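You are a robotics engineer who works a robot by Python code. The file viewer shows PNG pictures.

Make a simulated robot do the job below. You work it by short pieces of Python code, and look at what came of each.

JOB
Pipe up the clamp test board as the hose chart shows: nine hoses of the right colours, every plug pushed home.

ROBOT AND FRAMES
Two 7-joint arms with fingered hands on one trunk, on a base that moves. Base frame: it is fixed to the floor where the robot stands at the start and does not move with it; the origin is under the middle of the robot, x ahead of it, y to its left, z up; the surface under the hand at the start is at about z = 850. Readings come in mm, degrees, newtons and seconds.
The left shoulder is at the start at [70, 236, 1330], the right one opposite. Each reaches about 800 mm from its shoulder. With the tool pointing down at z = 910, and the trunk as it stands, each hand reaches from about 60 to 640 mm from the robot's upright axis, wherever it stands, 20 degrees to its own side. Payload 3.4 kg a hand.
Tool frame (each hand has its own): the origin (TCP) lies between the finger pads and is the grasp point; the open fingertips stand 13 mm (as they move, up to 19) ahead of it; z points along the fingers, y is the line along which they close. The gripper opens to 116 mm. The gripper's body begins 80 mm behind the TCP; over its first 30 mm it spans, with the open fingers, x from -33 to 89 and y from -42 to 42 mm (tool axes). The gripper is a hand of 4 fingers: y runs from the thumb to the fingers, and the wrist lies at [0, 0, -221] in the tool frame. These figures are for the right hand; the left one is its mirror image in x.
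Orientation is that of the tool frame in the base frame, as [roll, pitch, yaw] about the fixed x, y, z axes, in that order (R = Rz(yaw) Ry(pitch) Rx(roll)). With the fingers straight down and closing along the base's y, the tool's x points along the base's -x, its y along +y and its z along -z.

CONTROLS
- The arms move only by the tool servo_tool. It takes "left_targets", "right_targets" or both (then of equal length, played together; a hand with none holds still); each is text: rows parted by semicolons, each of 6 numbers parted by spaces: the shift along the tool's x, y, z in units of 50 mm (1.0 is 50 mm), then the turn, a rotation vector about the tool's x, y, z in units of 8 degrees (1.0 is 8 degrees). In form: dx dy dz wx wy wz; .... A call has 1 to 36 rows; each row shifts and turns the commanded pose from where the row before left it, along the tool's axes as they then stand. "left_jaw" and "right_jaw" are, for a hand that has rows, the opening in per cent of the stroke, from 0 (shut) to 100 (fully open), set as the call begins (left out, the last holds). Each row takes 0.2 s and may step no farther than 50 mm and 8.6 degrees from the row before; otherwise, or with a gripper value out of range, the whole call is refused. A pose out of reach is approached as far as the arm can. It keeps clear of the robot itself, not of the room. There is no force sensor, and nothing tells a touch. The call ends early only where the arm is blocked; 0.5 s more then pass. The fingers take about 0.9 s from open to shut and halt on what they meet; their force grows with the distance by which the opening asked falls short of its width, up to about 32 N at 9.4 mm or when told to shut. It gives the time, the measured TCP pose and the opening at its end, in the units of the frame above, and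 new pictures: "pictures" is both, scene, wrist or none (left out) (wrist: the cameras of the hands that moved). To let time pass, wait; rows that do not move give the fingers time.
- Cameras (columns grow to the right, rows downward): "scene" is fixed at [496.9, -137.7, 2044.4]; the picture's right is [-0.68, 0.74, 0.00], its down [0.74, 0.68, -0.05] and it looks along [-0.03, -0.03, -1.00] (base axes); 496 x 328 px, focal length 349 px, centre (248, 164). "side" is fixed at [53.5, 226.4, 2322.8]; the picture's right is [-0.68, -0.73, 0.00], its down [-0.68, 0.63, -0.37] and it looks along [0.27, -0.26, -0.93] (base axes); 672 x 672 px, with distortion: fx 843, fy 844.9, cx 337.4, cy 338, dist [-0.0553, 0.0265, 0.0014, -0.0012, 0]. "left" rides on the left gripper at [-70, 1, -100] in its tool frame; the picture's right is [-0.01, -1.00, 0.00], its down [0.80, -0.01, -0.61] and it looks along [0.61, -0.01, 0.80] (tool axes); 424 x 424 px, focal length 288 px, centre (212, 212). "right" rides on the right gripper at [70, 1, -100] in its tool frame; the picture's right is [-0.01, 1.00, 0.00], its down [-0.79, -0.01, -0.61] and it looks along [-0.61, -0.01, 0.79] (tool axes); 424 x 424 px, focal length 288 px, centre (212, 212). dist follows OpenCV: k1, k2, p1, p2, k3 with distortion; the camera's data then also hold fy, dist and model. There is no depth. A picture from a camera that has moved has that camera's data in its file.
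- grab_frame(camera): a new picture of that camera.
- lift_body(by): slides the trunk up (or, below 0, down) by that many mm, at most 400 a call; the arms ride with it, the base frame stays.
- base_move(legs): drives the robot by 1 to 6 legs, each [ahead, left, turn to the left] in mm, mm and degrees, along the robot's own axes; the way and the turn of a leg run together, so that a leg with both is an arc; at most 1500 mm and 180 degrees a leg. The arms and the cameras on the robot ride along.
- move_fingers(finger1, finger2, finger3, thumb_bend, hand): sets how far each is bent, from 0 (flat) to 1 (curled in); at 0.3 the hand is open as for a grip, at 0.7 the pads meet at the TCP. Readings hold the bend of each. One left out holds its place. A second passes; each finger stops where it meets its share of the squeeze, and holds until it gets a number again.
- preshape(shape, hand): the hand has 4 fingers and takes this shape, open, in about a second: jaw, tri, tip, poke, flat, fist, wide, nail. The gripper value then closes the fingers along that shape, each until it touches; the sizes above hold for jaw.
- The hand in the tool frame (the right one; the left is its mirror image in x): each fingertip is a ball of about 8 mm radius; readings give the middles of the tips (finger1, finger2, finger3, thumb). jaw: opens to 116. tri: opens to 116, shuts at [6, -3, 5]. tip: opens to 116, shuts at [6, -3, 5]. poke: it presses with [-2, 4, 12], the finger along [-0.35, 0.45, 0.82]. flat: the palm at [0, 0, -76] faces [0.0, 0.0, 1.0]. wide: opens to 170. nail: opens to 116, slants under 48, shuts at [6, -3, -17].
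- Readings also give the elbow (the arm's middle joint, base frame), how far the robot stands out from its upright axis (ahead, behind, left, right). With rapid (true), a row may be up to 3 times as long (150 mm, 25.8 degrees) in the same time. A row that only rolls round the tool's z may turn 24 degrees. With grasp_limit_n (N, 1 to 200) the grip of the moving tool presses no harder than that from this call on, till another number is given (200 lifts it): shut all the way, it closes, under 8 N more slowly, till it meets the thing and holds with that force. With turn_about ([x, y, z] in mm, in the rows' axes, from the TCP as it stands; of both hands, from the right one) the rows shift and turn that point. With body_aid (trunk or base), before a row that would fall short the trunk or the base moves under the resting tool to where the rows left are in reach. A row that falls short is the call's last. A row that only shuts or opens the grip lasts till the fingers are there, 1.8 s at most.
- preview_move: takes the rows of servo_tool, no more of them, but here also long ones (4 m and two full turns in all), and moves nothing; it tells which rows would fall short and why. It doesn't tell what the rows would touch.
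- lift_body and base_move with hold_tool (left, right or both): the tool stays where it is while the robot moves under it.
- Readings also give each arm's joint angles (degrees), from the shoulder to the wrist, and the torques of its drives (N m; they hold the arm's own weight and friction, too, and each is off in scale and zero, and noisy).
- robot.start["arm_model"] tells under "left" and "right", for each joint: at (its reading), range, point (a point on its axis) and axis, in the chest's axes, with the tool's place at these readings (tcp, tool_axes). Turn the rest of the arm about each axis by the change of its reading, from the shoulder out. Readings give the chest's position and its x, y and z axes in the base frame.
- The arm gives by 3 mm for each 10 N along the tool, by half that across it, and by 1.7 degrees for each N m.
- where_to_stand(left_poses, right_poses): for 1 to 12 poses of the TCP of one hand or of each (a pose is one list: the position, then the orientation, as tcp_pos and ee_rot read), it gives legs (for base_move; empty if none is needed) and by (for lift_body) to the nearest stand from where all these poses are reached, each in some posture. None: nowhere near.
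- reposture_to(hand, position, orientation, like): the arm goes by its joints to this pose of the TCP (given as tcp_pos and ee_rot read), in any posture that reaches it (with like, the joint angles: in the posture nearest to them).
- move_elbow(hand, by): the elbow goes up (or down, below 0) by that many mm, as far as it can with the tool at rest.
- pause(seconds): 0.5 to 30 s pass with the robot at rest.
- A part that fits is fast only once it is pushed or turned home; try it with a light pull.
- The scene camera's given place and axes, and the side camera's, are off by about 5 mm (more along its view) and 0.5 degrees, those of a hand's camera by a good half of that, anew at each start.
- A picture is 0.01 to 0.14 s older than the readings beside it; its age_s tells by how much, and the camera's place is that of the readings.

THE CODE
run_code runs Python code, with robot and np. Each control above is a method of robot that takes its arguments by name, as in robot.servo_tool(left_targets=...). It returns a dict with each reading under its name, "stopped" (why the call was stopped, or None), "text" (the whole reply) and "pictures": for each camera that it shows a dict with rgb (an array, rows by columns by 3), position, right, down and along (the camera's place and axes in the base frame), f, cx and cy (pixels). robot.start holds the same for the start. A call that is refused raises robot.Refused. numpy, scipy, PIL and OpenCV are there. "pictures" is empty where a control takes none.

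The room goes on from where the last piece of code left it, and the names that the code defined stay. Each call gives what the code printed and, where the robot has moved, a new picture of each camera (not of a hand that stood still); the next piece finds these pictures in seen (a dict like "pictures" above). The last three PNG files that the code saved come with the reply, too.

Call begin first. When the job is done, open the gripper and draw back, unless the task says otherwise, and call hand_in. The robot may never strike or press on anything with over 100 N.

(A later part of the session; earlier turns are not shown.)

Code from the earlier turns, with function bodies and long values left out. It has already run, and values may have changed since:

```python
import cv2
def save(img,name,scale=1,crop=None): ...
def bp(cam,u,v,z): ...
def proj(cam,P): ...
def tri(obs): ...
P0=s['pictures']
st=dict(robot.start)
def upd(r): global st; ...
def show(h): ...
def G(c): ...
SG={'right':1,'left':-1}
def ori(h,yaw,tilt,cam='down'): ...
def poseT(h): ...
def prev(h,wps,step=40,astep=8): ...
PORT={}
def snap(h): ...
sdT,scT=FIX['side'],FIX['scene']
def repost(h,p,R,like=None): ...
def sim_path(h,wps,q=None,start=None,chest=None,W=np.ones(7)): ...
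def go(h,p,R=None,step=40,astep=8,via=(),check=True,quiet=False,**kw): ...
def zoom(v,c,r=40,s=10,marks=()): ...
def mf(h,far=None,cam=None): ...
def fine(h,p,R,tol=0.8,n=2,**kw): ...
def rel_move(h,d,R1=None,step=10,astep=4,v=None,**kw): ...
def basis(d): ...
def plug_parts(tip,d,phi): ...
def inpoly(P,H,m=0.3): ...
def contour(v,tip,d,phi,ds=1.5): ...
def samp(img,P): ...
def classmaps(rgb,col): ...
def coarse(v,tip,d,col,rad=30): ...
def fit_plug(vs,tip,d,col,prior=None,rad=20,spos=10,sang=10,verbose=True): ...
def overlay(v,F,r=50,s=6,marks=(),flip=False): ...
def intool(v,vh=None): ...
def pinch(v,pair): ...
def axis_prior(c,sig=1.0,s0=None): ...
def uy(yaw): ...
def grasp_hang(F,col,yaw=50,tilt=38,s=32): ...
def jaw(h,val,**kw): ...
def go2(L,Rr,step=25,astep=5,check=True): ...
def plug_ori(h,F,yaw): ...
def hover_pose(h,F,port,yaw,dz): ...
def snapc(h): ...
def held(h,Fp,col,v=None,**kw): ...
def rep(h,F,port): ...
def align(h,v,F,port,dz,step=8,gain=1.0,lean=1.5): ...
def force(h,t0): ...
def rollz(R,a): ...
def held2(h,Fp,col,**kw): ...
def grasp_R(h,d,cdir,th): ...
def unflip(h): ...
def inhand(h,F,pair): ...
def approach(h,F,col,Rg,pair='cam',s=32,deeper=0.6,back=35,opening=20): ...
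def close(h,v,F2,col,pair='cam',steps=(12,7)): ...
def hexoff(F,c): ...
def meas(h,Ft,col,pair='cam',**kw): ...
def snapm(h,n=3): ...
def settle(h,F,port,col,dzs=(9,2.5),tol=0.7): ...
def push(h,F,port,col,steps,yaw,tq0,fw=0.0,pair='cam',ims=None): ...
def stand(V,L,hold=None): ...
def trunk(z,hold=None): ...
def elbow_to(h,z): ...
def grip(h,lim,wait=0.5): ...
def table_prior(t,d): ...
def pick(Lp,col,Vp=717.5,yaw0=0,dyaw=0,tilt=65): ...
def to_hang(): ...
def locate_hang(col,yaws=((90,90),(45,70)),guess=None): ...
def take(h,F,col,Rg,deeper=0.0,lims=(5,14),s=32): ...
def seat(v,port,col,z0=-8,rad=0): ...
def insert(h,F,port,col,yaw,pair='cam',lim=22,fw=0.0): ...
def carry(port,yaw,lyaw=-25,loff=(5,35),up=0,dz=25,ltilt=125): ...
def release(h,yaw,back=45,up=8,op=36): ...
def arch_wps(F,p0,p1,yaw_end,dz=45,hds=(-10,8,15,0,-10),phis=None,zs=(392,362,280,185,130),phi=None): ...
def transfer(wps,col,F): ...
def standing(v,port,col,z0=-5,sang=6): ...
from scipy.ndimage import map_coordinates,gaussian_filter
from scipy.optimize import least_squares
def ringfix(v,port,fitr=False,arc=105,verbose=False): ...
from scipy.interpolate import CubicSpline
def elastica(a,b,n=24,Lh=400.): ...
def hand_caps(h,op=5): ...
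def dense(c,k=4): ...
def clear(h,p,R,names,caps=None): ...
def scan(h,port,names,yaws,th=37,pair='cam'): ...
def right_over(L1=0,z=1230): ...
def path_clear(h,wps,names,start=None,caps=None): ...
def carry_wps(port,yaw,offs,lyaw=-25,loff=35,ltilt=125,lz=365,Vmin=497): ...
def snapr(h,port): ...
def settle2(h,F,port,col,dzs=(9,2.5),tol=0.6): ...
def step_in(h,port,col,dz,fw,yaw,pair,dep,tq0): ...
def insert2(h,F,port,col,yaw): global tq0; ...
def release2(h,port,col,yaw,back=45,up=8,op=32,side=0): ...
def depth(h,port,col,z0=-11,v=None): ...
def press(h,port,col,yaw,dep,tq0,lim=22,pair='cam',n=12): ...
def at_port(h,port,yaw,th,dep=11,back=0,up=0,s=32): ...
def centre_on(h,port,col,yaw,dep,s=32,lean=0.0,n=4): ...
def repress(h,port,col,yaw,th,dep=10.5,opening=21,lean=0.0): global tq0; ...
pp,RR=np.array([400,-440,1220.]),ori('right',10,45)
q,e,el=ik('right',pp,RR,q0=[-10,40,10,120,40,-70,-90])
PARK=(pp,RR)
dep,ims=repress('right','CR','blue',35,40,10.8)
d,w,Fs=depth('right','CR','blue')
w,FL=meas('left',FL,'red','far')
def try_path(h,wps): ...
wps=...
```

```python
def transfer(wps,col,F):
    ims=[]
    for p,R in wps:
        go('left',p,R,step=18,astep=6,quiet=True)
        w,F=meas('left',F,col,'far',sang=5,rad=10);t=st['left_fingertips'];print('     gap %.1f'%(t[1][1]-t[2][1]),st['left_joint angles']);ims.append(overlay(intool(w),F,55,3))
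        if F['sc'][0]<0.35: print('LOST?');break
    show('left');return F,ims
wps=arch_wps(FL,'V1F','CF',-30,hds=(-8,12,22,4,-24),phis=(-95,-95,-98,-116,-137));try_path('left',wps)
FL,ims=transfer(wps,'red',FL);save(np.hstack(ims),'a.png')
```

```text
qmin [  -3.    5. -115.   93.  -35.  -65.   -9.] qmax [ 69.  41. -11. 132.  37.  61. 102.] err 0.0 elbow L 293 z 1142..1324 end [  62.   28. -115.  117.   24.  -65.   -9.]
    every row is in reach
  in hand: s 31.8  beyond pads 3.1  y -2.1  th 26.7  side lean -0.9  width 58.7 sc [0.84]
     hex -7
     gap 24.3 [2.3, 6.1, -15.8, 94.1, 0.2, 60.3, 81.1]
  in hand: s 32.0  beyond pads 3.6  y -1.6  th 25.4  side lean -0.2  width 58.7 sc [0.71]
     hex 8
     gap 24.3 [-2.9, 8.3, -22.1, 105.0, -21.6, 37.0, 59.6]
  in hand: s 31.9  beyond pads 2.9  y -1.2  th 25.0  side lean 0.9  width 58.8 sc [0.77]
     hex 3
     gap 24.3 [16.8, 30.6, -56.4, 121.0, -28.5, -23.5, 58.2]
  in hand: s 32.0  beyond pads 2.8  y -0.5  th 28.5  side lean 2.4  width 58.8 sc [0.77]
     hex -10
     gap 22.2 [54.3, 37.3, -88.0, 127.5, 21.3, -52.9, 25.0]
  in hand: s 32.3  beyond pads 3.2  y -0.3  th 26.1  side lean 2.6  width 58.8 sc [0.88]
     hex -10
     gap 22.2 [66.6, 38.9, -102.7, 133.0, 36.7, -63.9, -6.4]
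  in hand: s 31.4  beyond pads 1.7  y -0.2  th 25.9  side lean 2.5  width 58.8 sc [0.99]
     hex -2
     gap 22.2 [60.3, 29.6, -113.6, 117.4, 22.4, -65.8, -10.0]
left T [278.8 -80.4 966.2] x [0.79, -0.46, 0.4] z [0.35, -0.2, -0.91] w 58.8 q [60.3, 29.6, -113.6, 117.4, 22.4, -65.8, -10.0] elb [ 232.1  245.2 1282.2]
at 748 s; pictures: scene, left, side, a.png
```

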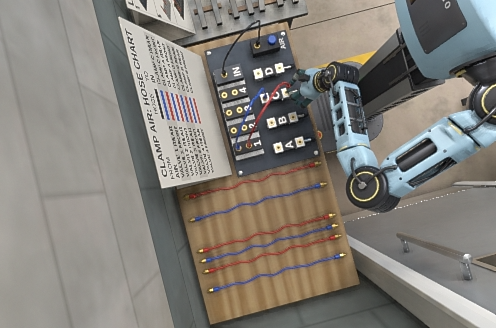

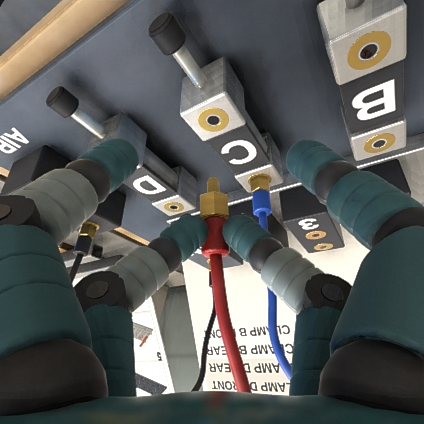

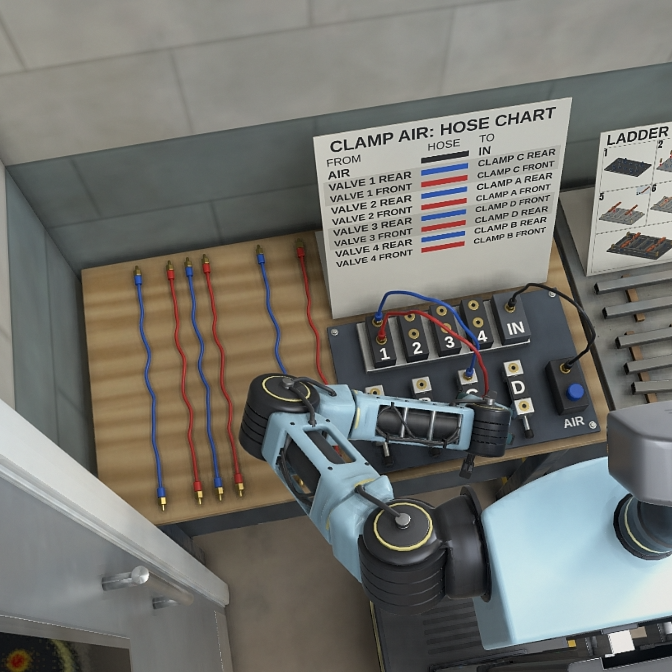

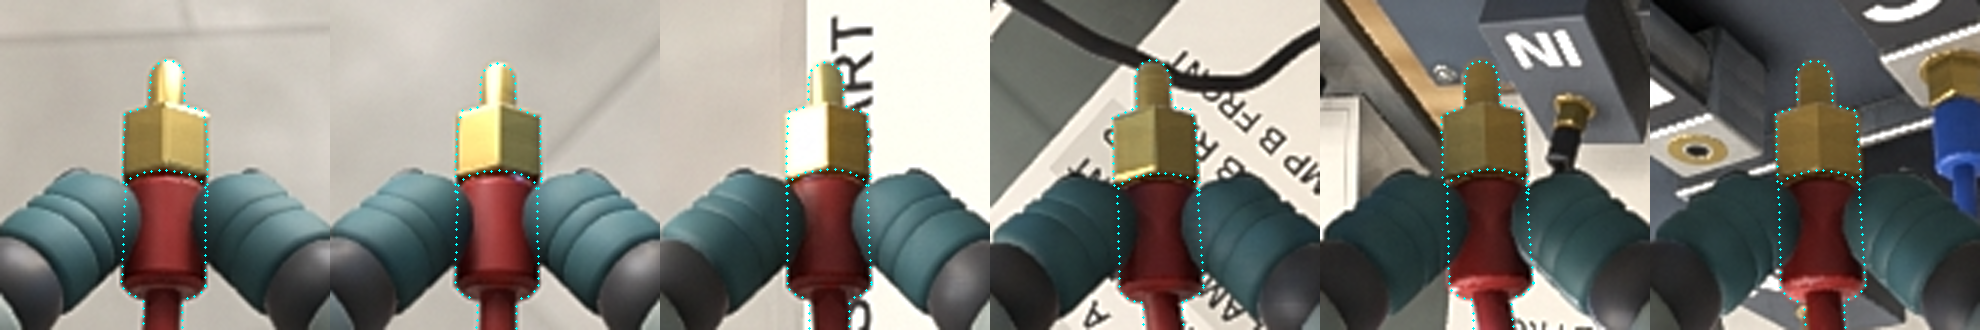

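```python
mf('left',cam=0.47)
v,FL=settle2('left',FL,'CF','red',dzs=(10,3));inhand('left',FL,'far')
ims=[overlay(intool(v),FL,55,4,[proj(v,PORT['CF'])],flip=True)]
tq0=st['left_joint torques'];dep=-(FL['wt']-PORT['CF'])[2]
for i in range(2):
    dep,o,f,im=step_in('left','CF','red',3.3,0,-30,'far',dep,tq0);ims.append(im)
save(np.hstack(ims),'a.png')
```

```text
fingers [0.48, 0.69, 0.67, 0.47] [[-18.8, 41.4, 4.3], [19.0, 8.8, 3.7], [19.2, -13.4, 4.0], [-18.8, -41.1, 5.1]]
  ring [-0.4  0.8]  tip-port [-1.  -0.1  8.9] lean [-5.3  3.3] tool [ 6.3 -0.3 32.9] th 32.7 w 66.8
  ring [-0.6  0.3]  tip-port [ 0.6 -1.2  2.9] lean [-0.3  0.7] tool [ 6.9 -0.2 33.7] th 33.2 w 66.8
  ring [0.7 0. ]  tip-port [-2.6  2.3  4.1] lean [-1.9  2.4] tool [ 5.  -0.7 32.1] th 35.4 w 66.8
  ring [-0.2  0.6]  tip-port [-1.   0.2  2.4] lean [-3.2  1.3] tool [ 3.1 -0.4 30.5] th 38.9 w 66.8
  ring [ 0.1 -0.8]  tip-port [ 4.2 -0.2  1.6] lean [-4.4  6.5] tool [ 5.2 -2.5 34.3] th 45.8 w 66.8
  in hand: s 32.9  beyond pads 13.6  y -2.5  th 45.8  side lean -1.6  width 66.8 sc [-0.01]
  depth 3.3 F [-0.1  0.1  1. ] gap 11.8 NORING  in hand: s 37.1  beyond pads 5.6  y 0.0  th 38.8  side lean 1.7  width 66.8 sc []
  depth 7.4 F [-1.1  0.5  1. ] gap 11.8 NORING  in hand: s 36.3  beyond pads 6.9  y 1.0  th 38.9  side lean 2.2  width 66.8 sc []
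at 756 s; pictures: scene, left, side, a.png
```

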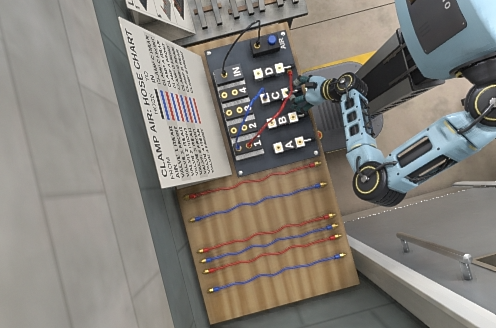

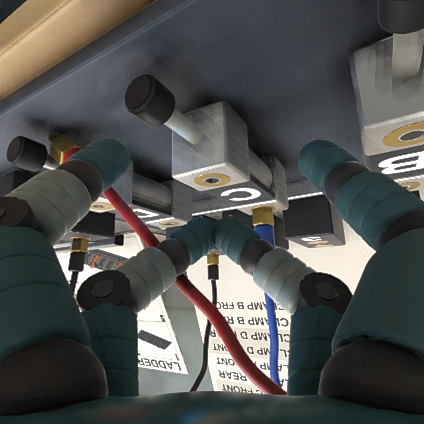

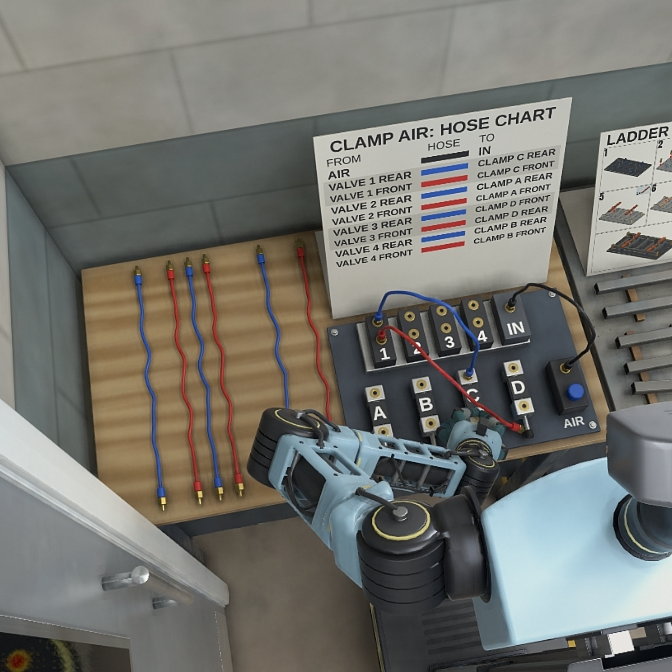

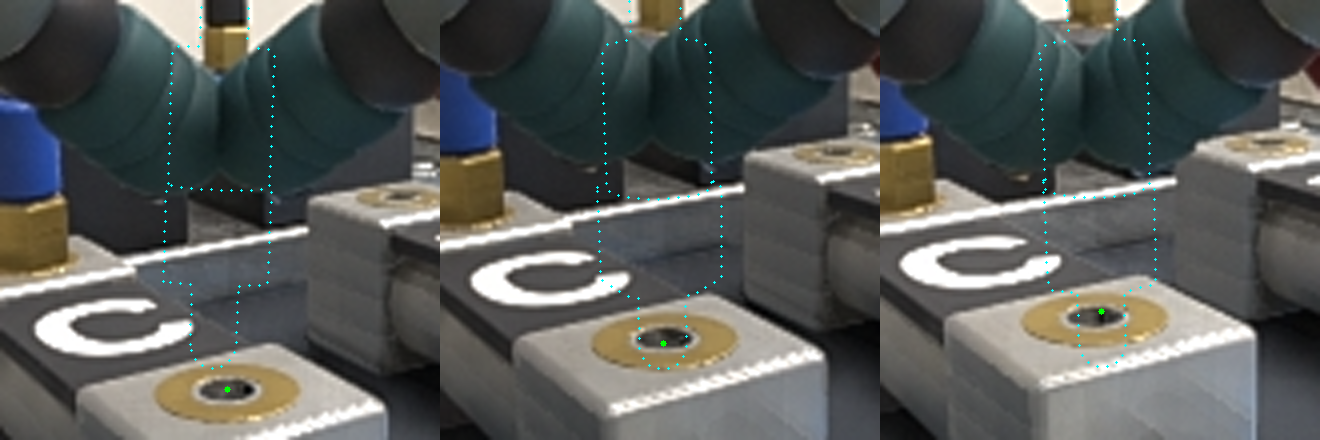

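```python
show('left');print(st['left_fingertips'])
v=snap('left');save(v['rgb'],'a.png',2)
s=G('side');save(s['rgb'],'b.png',4,(360,280,600,480))
s2=G('scene');save(s2['rgb'],'c.png',6,(220,40,350,170))
```

```text
left T [279.6 -79.7 912.7] x [0.67, -0.4, 0.63] z [0.56, -0.28, -0.78] w 66.8 q [49.0, 28.4, -119.4, 108.0, -9.6, -62.5, 4.3] elb [ 202.  241. 1238.]
[[-18.8, 41.4, 4.3], [18.9, 5.0, 1.4], [19.7, -6.8, 1.8], [-18.8, -41.1, 5.1]]
at 756 s; pictures: a.png, b.png, c.png
```

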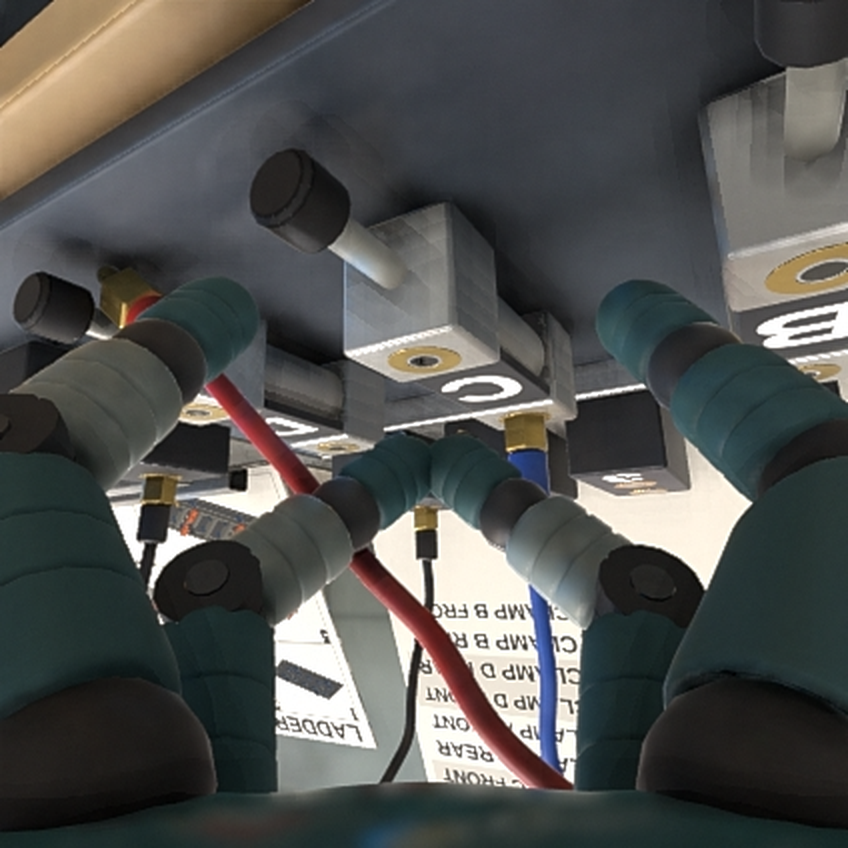

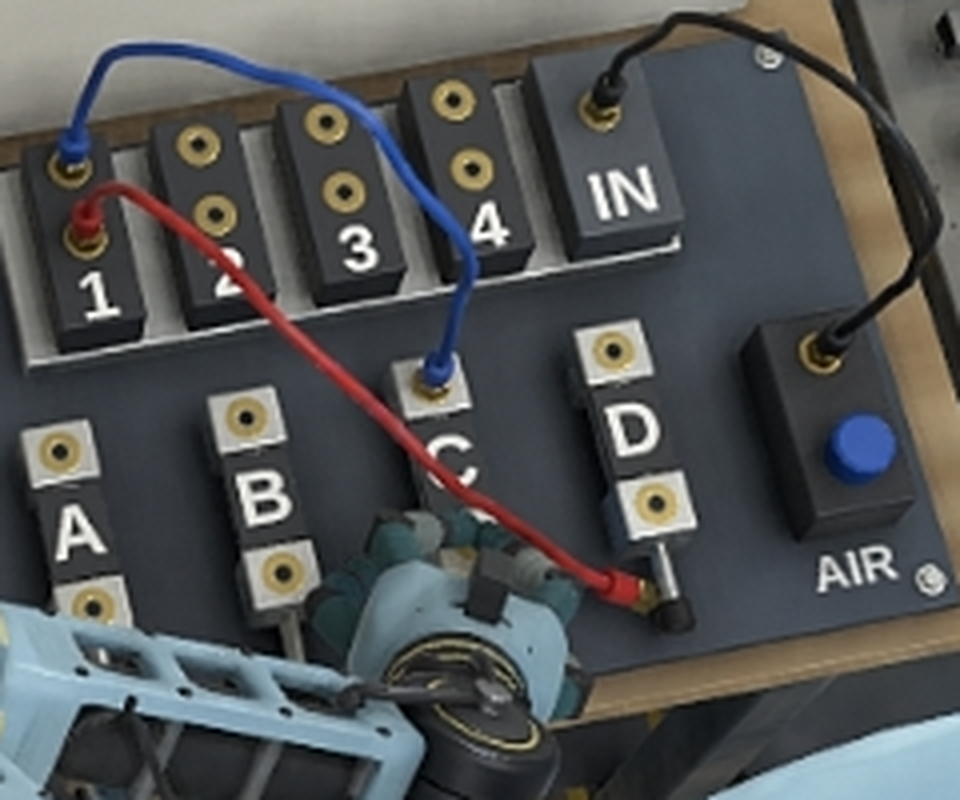

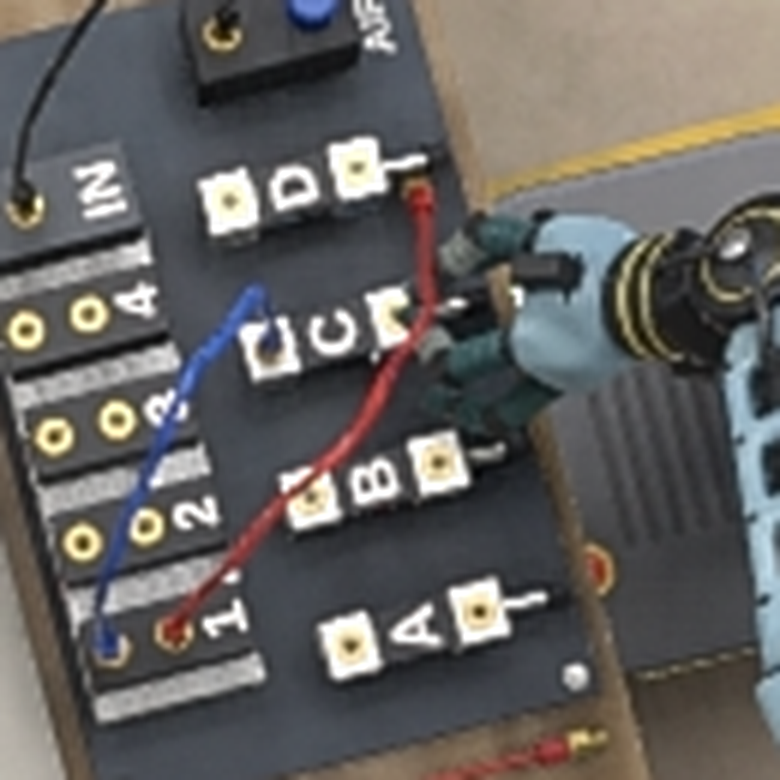

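```python
p,R=poseT('left')
go('left',p-70*uy(-30)+[0,0,40],None,via=[(p-15*uy(-30)+[0,0,12],None)],step=10)
jaw('left',40,grasp_limit_n=200);upd(robot.pause(seconds=1));show('left')
v=snap('left');save(v['rgb'],'a.png',2)
s=G('side');save(s['rgb'],'b.png',4,(360,280,600,480))
s2=G('scene');save(s2['rgb'],'c.png',6,(220,40,350,170))
```

```text
jaw 40 46.5 [0.54, 0.55, 0.55, 0.54] [[-19.0, 31.5, 4.1], [19.9, 30.9, 4.9], [19.0, -29.8, 4.2], [-18.8, -32.3, 5.7]]
left T [219.  -46.5 953. ] x [0.67, -0.4, 0.63] z [0.56, -0.28, -0.78] w 46.7 q [48.3, 37.2, -124.4, 124.4, -16.8, -72.0, 4.7] elb [ 183.9  280.8 1246.3]
at 760 s; pictures: scene, left, side, a.png, b.png, c.png
```

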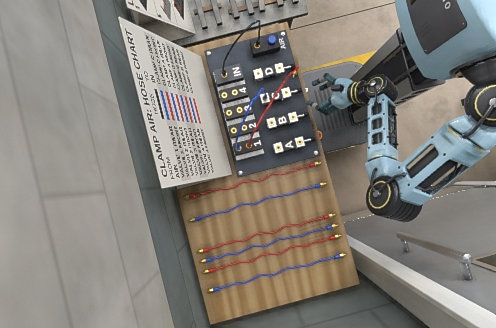

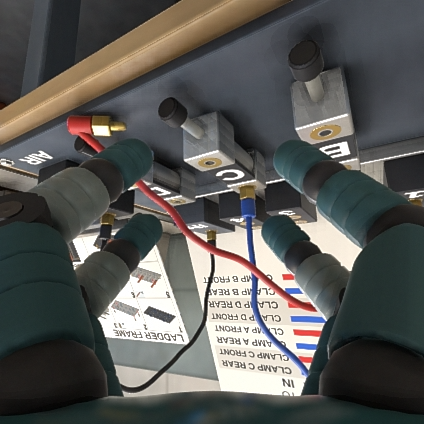

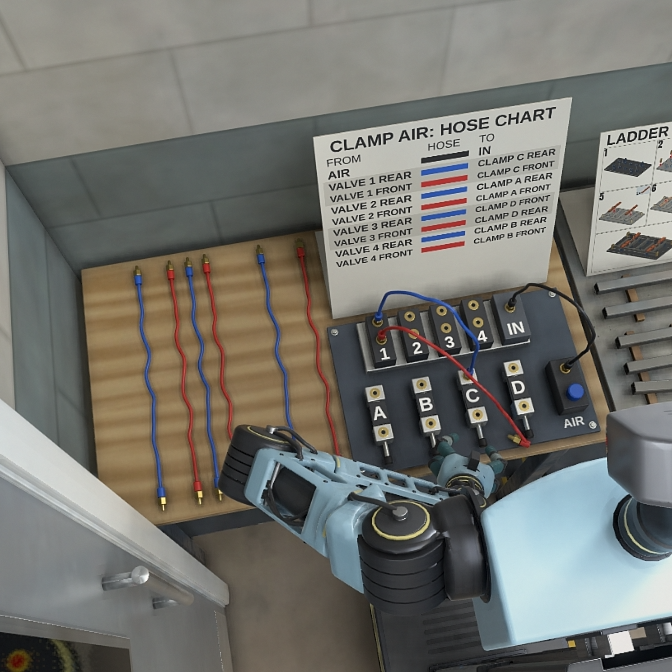

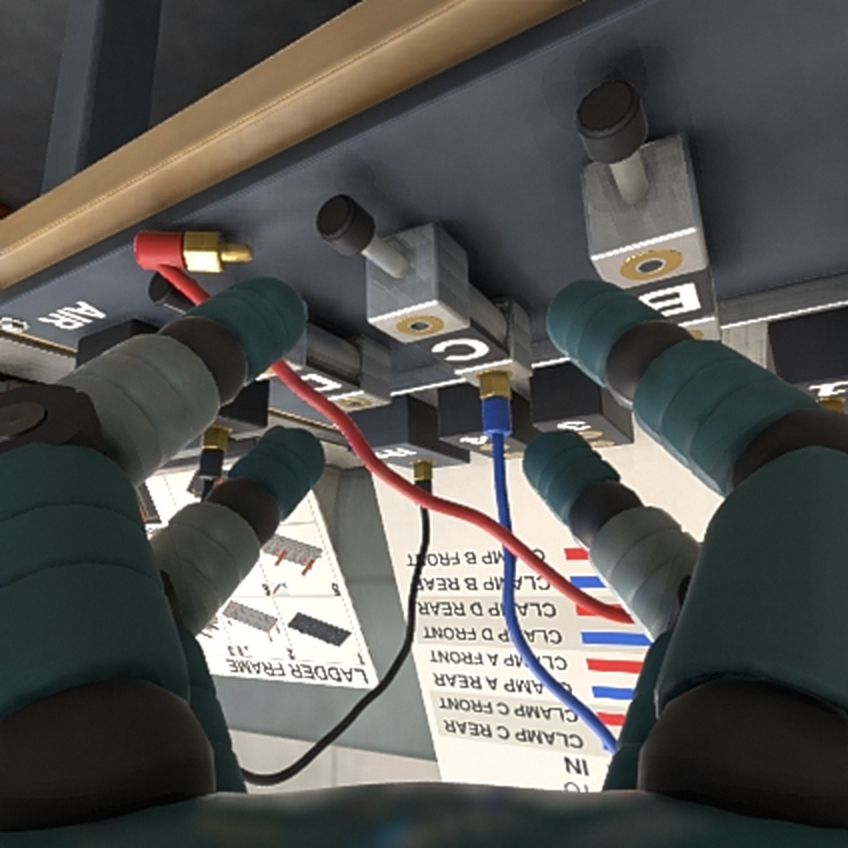

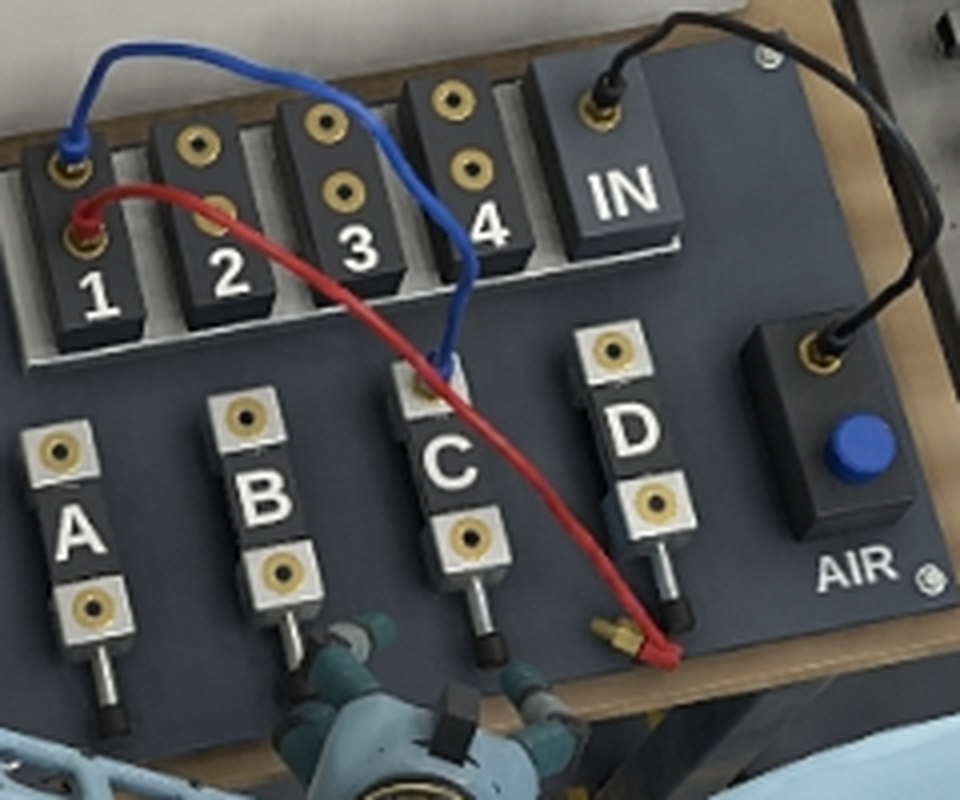

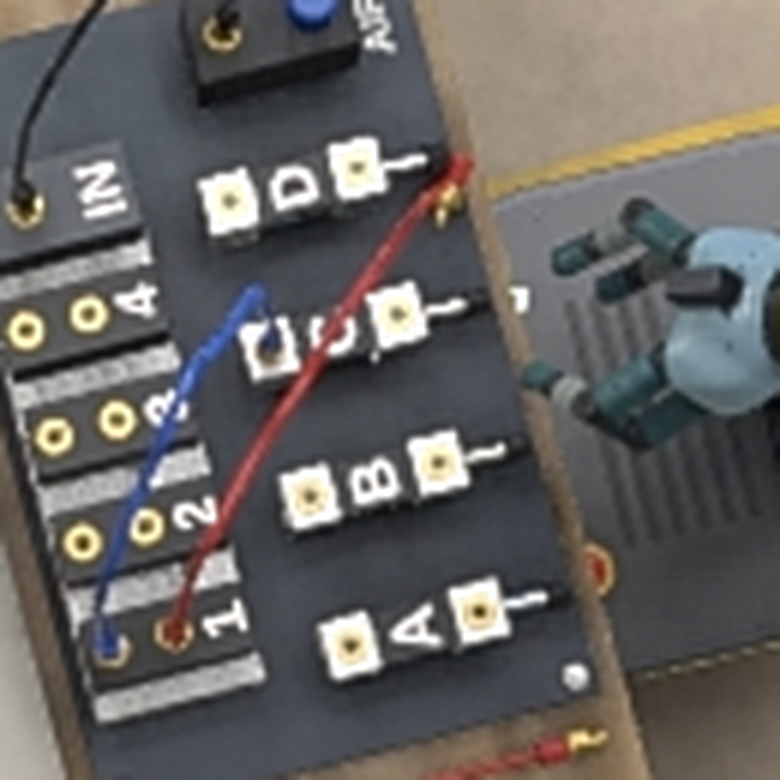

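```python
from scipy.ndimage import distance_transform_edt
def cmask(rgb,col):
    f=rgb.astype(float);r,g,b=f[...,0],f[...,1],f[...,2]
    if col=='red': return (r>g*1.7)&(r>b*1.5)&(r>60)
    if col=='blue': return (b>r*1.8)&(b>g*1.35)&(b>70)
def fixed_views():
    a=dict(sdT);a['rgb']=G('side')['rgb'];b=dict(scT);b['rgb']=G('scene')['rgb'];return [a,b]
def projN(v,X): return np.array([proj(v,x) for x in X])
def trace(vs,col,C0,Lh=400.,n=9,w_end=(1,0),wl=0.3):
    "fit a curve to a hose in several views, from the guess C0 (first point fixed)"
    D=[]
    for v in vs:
        m=cmask(v['rgb'],col);d=distance_transform_edt(~m)-distance_transform_edt(m)+2;D.append(gaussian_filter(np.maximum(d,0),0.7))
    s=np.r_[0,np.cumsum(np.linalg.norm(np.diff(C0,axis=0),axis=1))];s/=s[-1];tk=np.linspace(0,1,n);K0=np.stack([np.interp(tk,s,C0[:,i]) for i in range(3)],1);tt=np.linspace(0,1,41)
    def curve(x):
        K=x.reshape(-1,3);return CubicSpline(tk,K,bc_type=((1,np.array([0,0,Lh])),'natural'))(tt)
    def f(x):
        X=curve(x);r=[]
        for v,d in zip(vs,D):
            u=projN(v,X);ins=(u[:,0]>1)&(u[:,0]<d.shape[1]-1)&(u[:,1]>1)&(u[:,1]<d.shape[0]-1)
            sc=np.linalg.norm(X-v['position'],axis=1)/v.get('f',v.get('fx'))
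            e=map_coordinates(d,[u[:,1]-.5,u[:,0]-.5],order=1,mode='nearest')*np.maximum(sc,0.6)*ins;r.append(3*np.sqrt(np.log1p((e/4)**2)+1e-9))
        seg=np.linalg.norm(np.diff(X,axis=0),axis=1)
        return np.r_[np.concatenate(r),wl*3*(seg-Lh/40),0.5*np.diff(X,2,axis=0).ravel(),w_end[0]*3*(X[0]-C0[0]),w_end[1]*3*(X[-1]-C0[-1])]
    return curve(least_squares(f,K0.ravel(),diff_step=1e-4,max_nfev=40).x)
def draw(v,Cs,s=2,crop=None):
    im=cv2.resize(v['rgb'],None,fx=s,fy=s,interpolation=cv2.INTER_CUBIC).copy()
    for C in Cs:
        for u in projN(v,C): cv2.circle(im,(int(u[0]*s),int(u[1]*s)),2,(0,255,0),-1)
    return im if crop is None else im[int(crop[1]*s):int(crop[3]*s),int(crop[0]*s):int(crop[2]*s)]
vs=fixed_views();vl=snap('left')
e=tri([vs[0],vl],[(360+668/4,280+655/4),(75,126)]);print(e)
Fp=fit_plug([vl],bp(vl,125,127,867),uy(50),'red',None,rad=20,spos=10,sang=15);print(Fp)
end=e[0] if isinstance(e,tuple) else e
P0=PORT['V1F']+[0,0,30];C0=np.array([P0,P0+[-15,-15,50],P0+[-70,-70,75],P0+[-140,-140,35],end])
C=trace(vs+[vl],'red',C0,w_end=(1,0.5));print(C[::4])
save(draw(vs[0],[C],4,(360,280,600,480)),'a.png');save(draw(vl,[C],2),'b.png');save(overlay(vl,Fp,50,6),'c.png')
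```

```text
Traceback (most recent call last):
  File "code122", line 32, in <module>
    e=tri([vs[0],vl],[(360+668/4,280+655/4),(75,126)]);print(e)
TypeError: tri() takes 1 positional argument but 2 were given
at 760 s; pictures: none, as the robot has not moved
```

```python
e=tri([(vs[0],360+668/4,280+655/4),(vl,75,126)]);print(e)
end=e[0] if isinstance(e,tuple) else e
Fp=fit_plug([vl],bp(vl,125,127,end[2]),uy(50),'red',None,rad=20,spos=10,sang=15);print(Fp)
P0=PORT['V1F']+[0,0,30];C0=np.array([P0,P0+[-15,-15,50],P0+[-70,-70,75],P0+[-140,-140,35],end])
C=trace(vs+[vl],'red',C0,w_end=(1,0.5));print(C[::4])
save(draw(vs[0],[C],4,(360,280,600,480)),'a.png');save(draw(vl,[C],2),'b.png');save(overlay(vl,Fp,50,6),'c.png')
```

```text
(array([ 238.1, -172.1,  868.2]), [0.1, 0.1])
{'tip': array([ 263.8, -146.2,  863.7]), 'd': array([ 0.6,  0.8, -0.1]), 'phi': np.float64(0.6774716098683268), 'sc': [0.92]}
[[ 461.3   50.1  940.7]
 [ 450.4   34.7  982.2]
 [ 425.     6.8 1007.8]
 [ 395.6  -22.9 1014.1]
 [ 370.9  -49.  1004. ]
 [ 351.   -69.9  982. ]
 [ 326.6  -93.9  964. ]
 [ 304.2 -114.7  944.1]
 [ 283.3 -134.3  919.5]
 [ 261.  -154.3  893.2]
 [ 238.2 -172.3  867.9]]
at 760 s; pictures: a.png, b.png, c.png
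```

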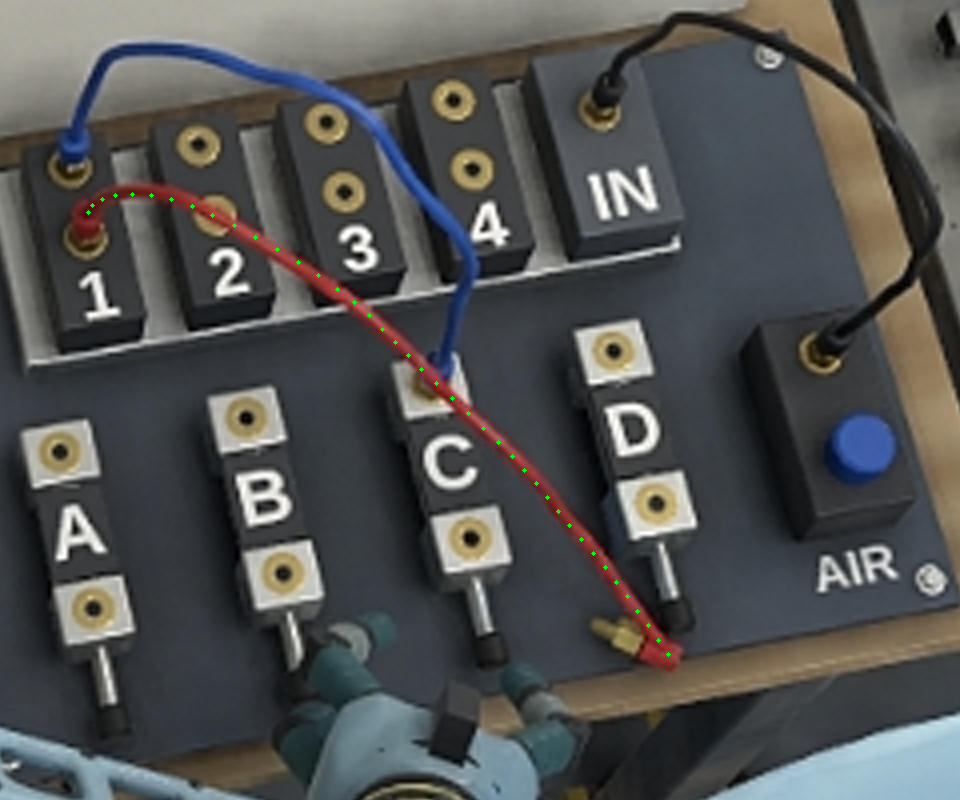

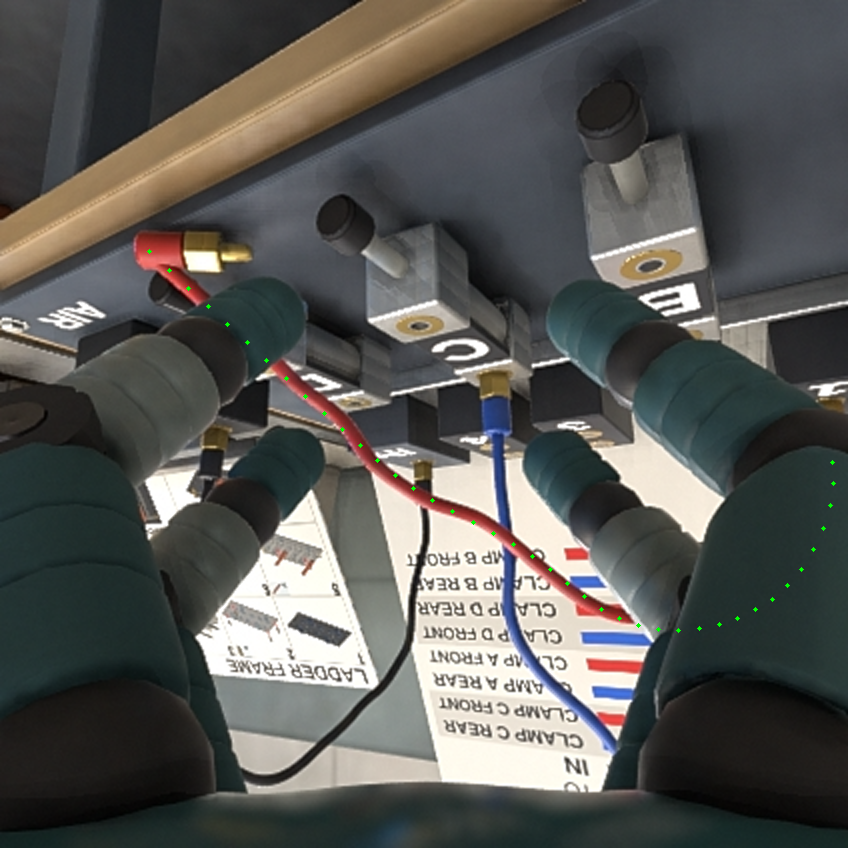

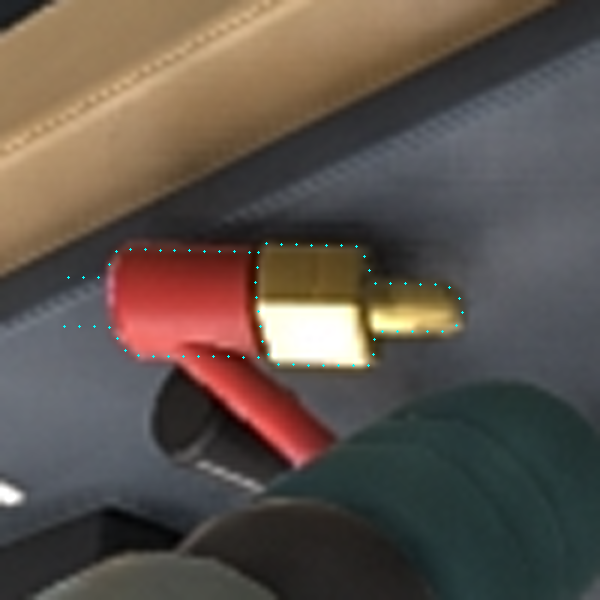

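```python
def hose_R(h,t,yaw,tilt):
    "hand axes with the hose (direction t, toward the camera side) along x"
    z=ori(h,yaw,tilt)[:,2];c=t/np.linalg.norm(t);z=z-c*(z@c);z/=np.linalg.norm(z);x=c*SG[h];return np.stack([x,np.cross(z,x),z],1)
Hp=C[28];t=C[30]-C[26];Rh=hose_R('left',t,-28,56);print(Hp,Rh[:,2],Rh[:,1])
wps=[(Hp-60*Rh[:,2]+[0,0,8],Rh),(Hp-25*Rh[:,2],Rh),(Hp+18*Rh[:,2],Rh)]
try_path('left',wps+[([360,-60,1080],Rh)]);print(path_clear('left',wps+[([360,-60,1080],Rh)],['V1R'],caps=hand_caps('left',22)))
go('left',*wps[1],via=wps[:1],step=15,astep=5,left_jaw=32);show('left')
vl=snap('left');save(draw(vl,[C],2),'a.png')
```

```text
[ 304.2 -114.7  944.1] [ 0.8 -0.3 -0.5] [ 0.1 -0.8  0.6]
   qmin [  30.   23. -123.   95.  -45.  -76.    8.] qmax [  47.   44. -101.  128.  -19.  -65.   60.] err 0.0 elbow L 306 z 1189..1263 end [  46.   44. -101.  128.  -24.  -68.   45.]
    every row is in reach
[(94, 6, 991, 'V1R', 1.0), (64, 9, 950, 'V1R', 1.0), (28, 9, 933, 'V1R', 1.0), (19, 6, 1027, 'V1R', 0.56)]
left T [ 283.3 -107.4  956.6] x [0.58, 0.53, 0.62] z [0.81, -0.33, -0.48] w 37.2 q [30.5, 28.1, -109.1, 104.6, -43.8, -71.1, 57.9] elb [ 142.3  242.5 1191. ]
at 764 s; pictures: scene, left, side, a.png
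```

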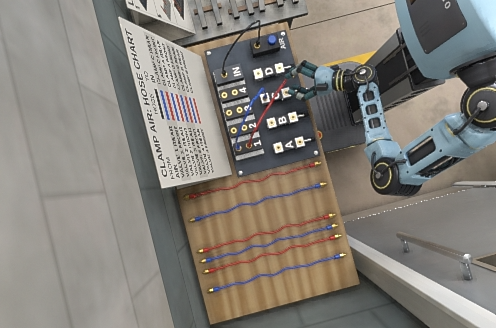

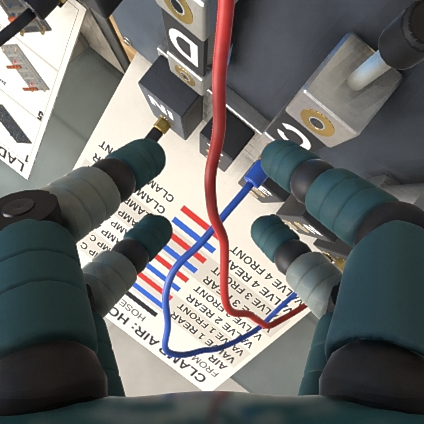

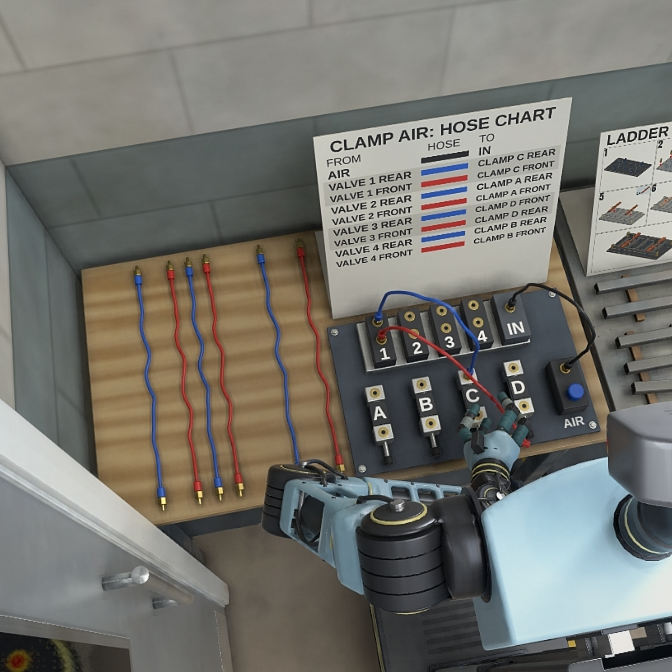

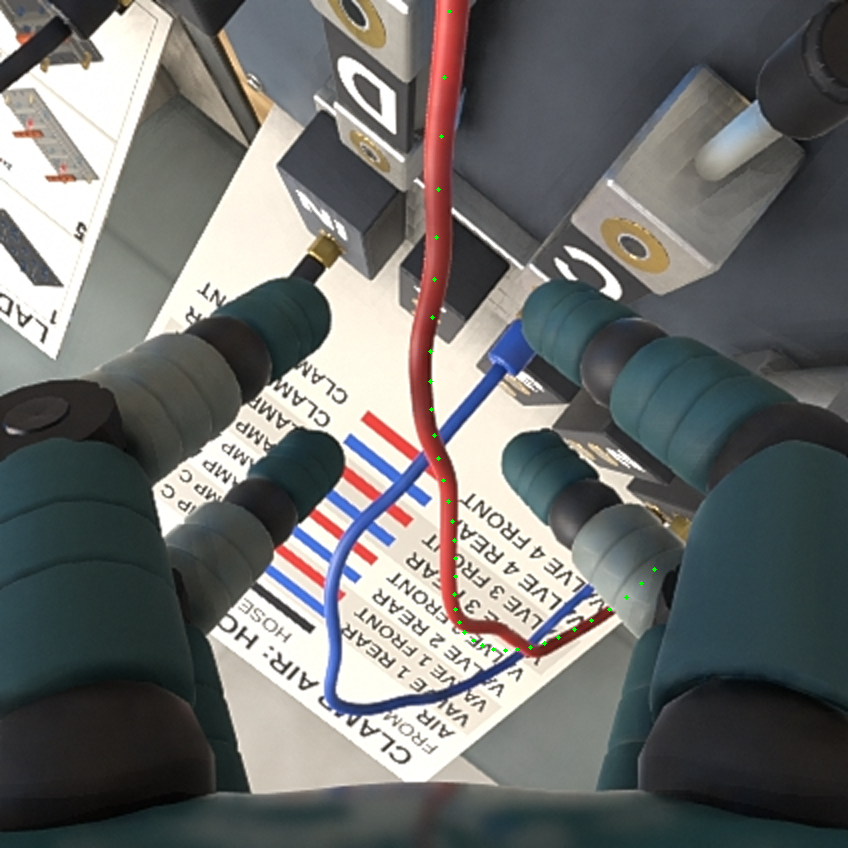

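```python
go('left',*wps[2],step=10)
grip('left',10,0)
p,R=poseT('left')
go('left',p+[0,20,70],None,step=10)
vs=fixed_views();save(draw(vs[0],[],4,(360,280,600,480)),'a.png');save(snap('left')['rgb'],'b.png',2)
```

```text
grip 10 [0.7, 0.71, 0.71, 0.7] [[-19.6, 7.6, 4.9], [19.0, 6.2, 3.8], [19.2, -5.1, 4.0], [-19.4, -3.6, 4.8]]
at 770 s; pictures: scene, left, side, a.png, b.png
```

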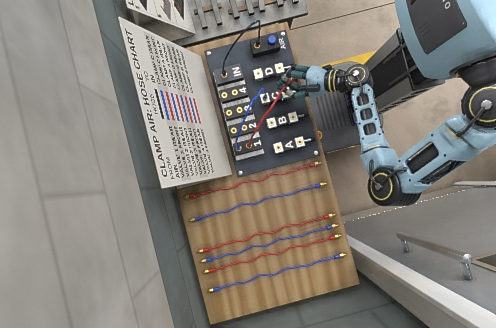

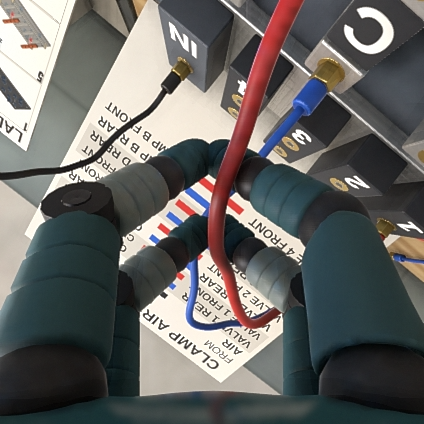

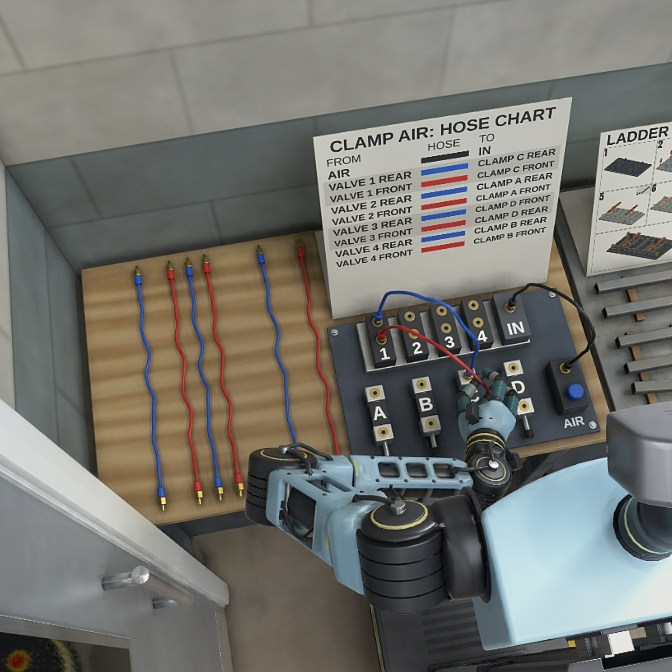

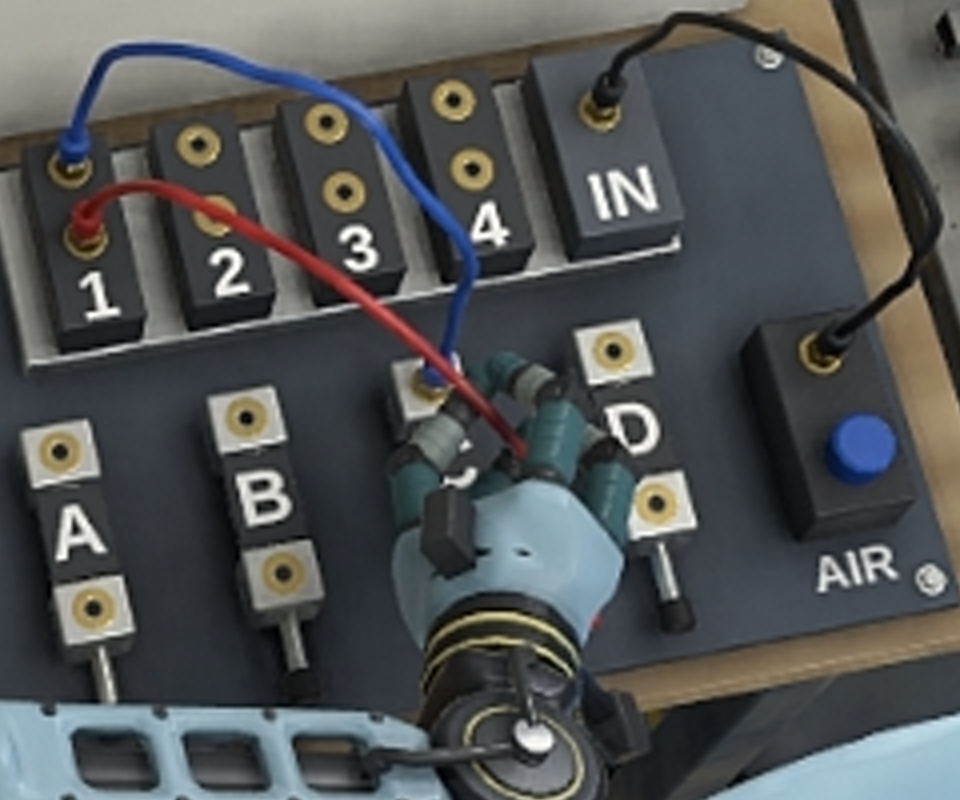

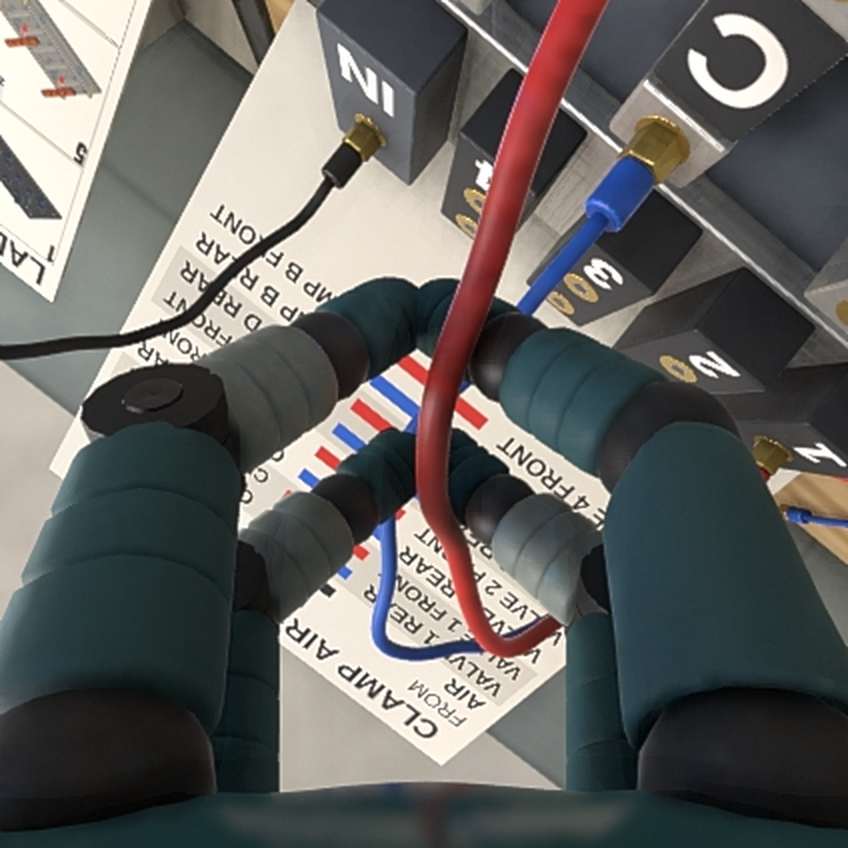

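```python
R2=hose_R('left',np.array([-0.70,-0.60,-0.38]),-55,62);print(R2[:,2])
wps=[([325,-72,1075],R2)];try_path('left',wps);print(path_clear('left',wps,['V1R']))
go('left',*wps[0],step=10,astep=4);show('left')
Rr=ori('right',60,42)
wps=[([380,-300,1190],ori('right',40,40)),([260,-230,1100],Rr),([235,-205,985],Rr)]
print(path_clear('right',wps,['V1R','AIR'],caps=hand_caps('right',22)));try_path('right',wps)
```

```text
[ 0.7 -0.6 -0.4]
   qmin [  38.   37. -105.  117.  -42.  -66.   54.] qmax [  43.   54. -104.  128.  -36.  -46.   69.] err 0.0 elbow L 339 z 1226..1277 end [  43.   54. -104.  128.  -42.  -46.   69.]
    every row is in reach
[(32, 9, 1011, 'V1R', 0.14)]
left T [ 324.6  -71.9 1075.9] x [0.7, 0.6, 0.38] z [0.71, -0.59, -0.39] w 0.1 q [43.2, 54.0, -103.6, 129.0, -41.5, -46.1, 68.6] elb [ 143.1  341.5 1279.8]
[(93, 0, 1085, 'AIR', 1.0), (67, 9, 1085, 'AIR', 0.62), (72, 10, 1050, 'AIR', 0.42)]
   qmin [ -31.   45.  -23.  129.   40.  -73. -118.] qmax [ -1.  57.  24. 144.  62. -41. -79.] err 9.2 elbow L -521 z 1228..1267 end [ -30.   45.  -23.  129.   40.  -41. -118.]
    right hand would fall short: row 7, 8, 9 (row 7: joint 4 at its end (1 is at the shoulder); short by 12.0 mm and 1.0 degrees; another posture of the arm reaches the last pose; with body_aid the robot
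at 773 s; pictures: scene, left, side
```

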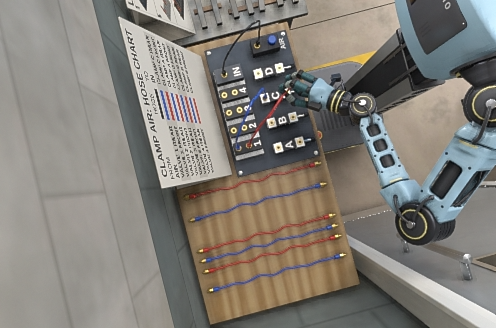

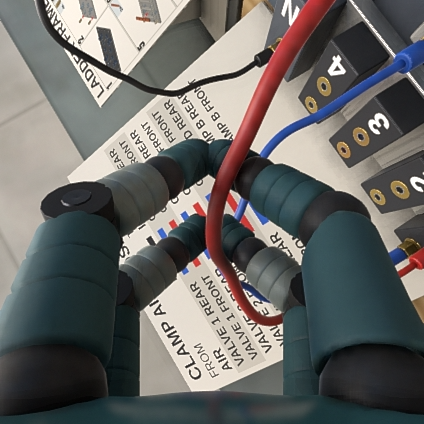

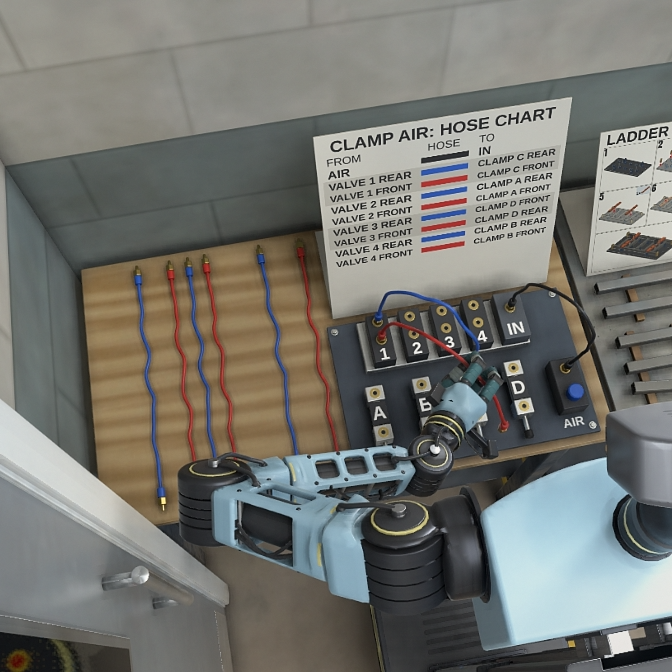

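```python
vs=fixed_views()
save(draw(vs[0],[],5,(420,330,560,470)),'a.png');save(draw(vs[1],[],8,(255,50,345,130)),'b.png')
```

```text
at 773 s; pictures: a.png, b.png
```

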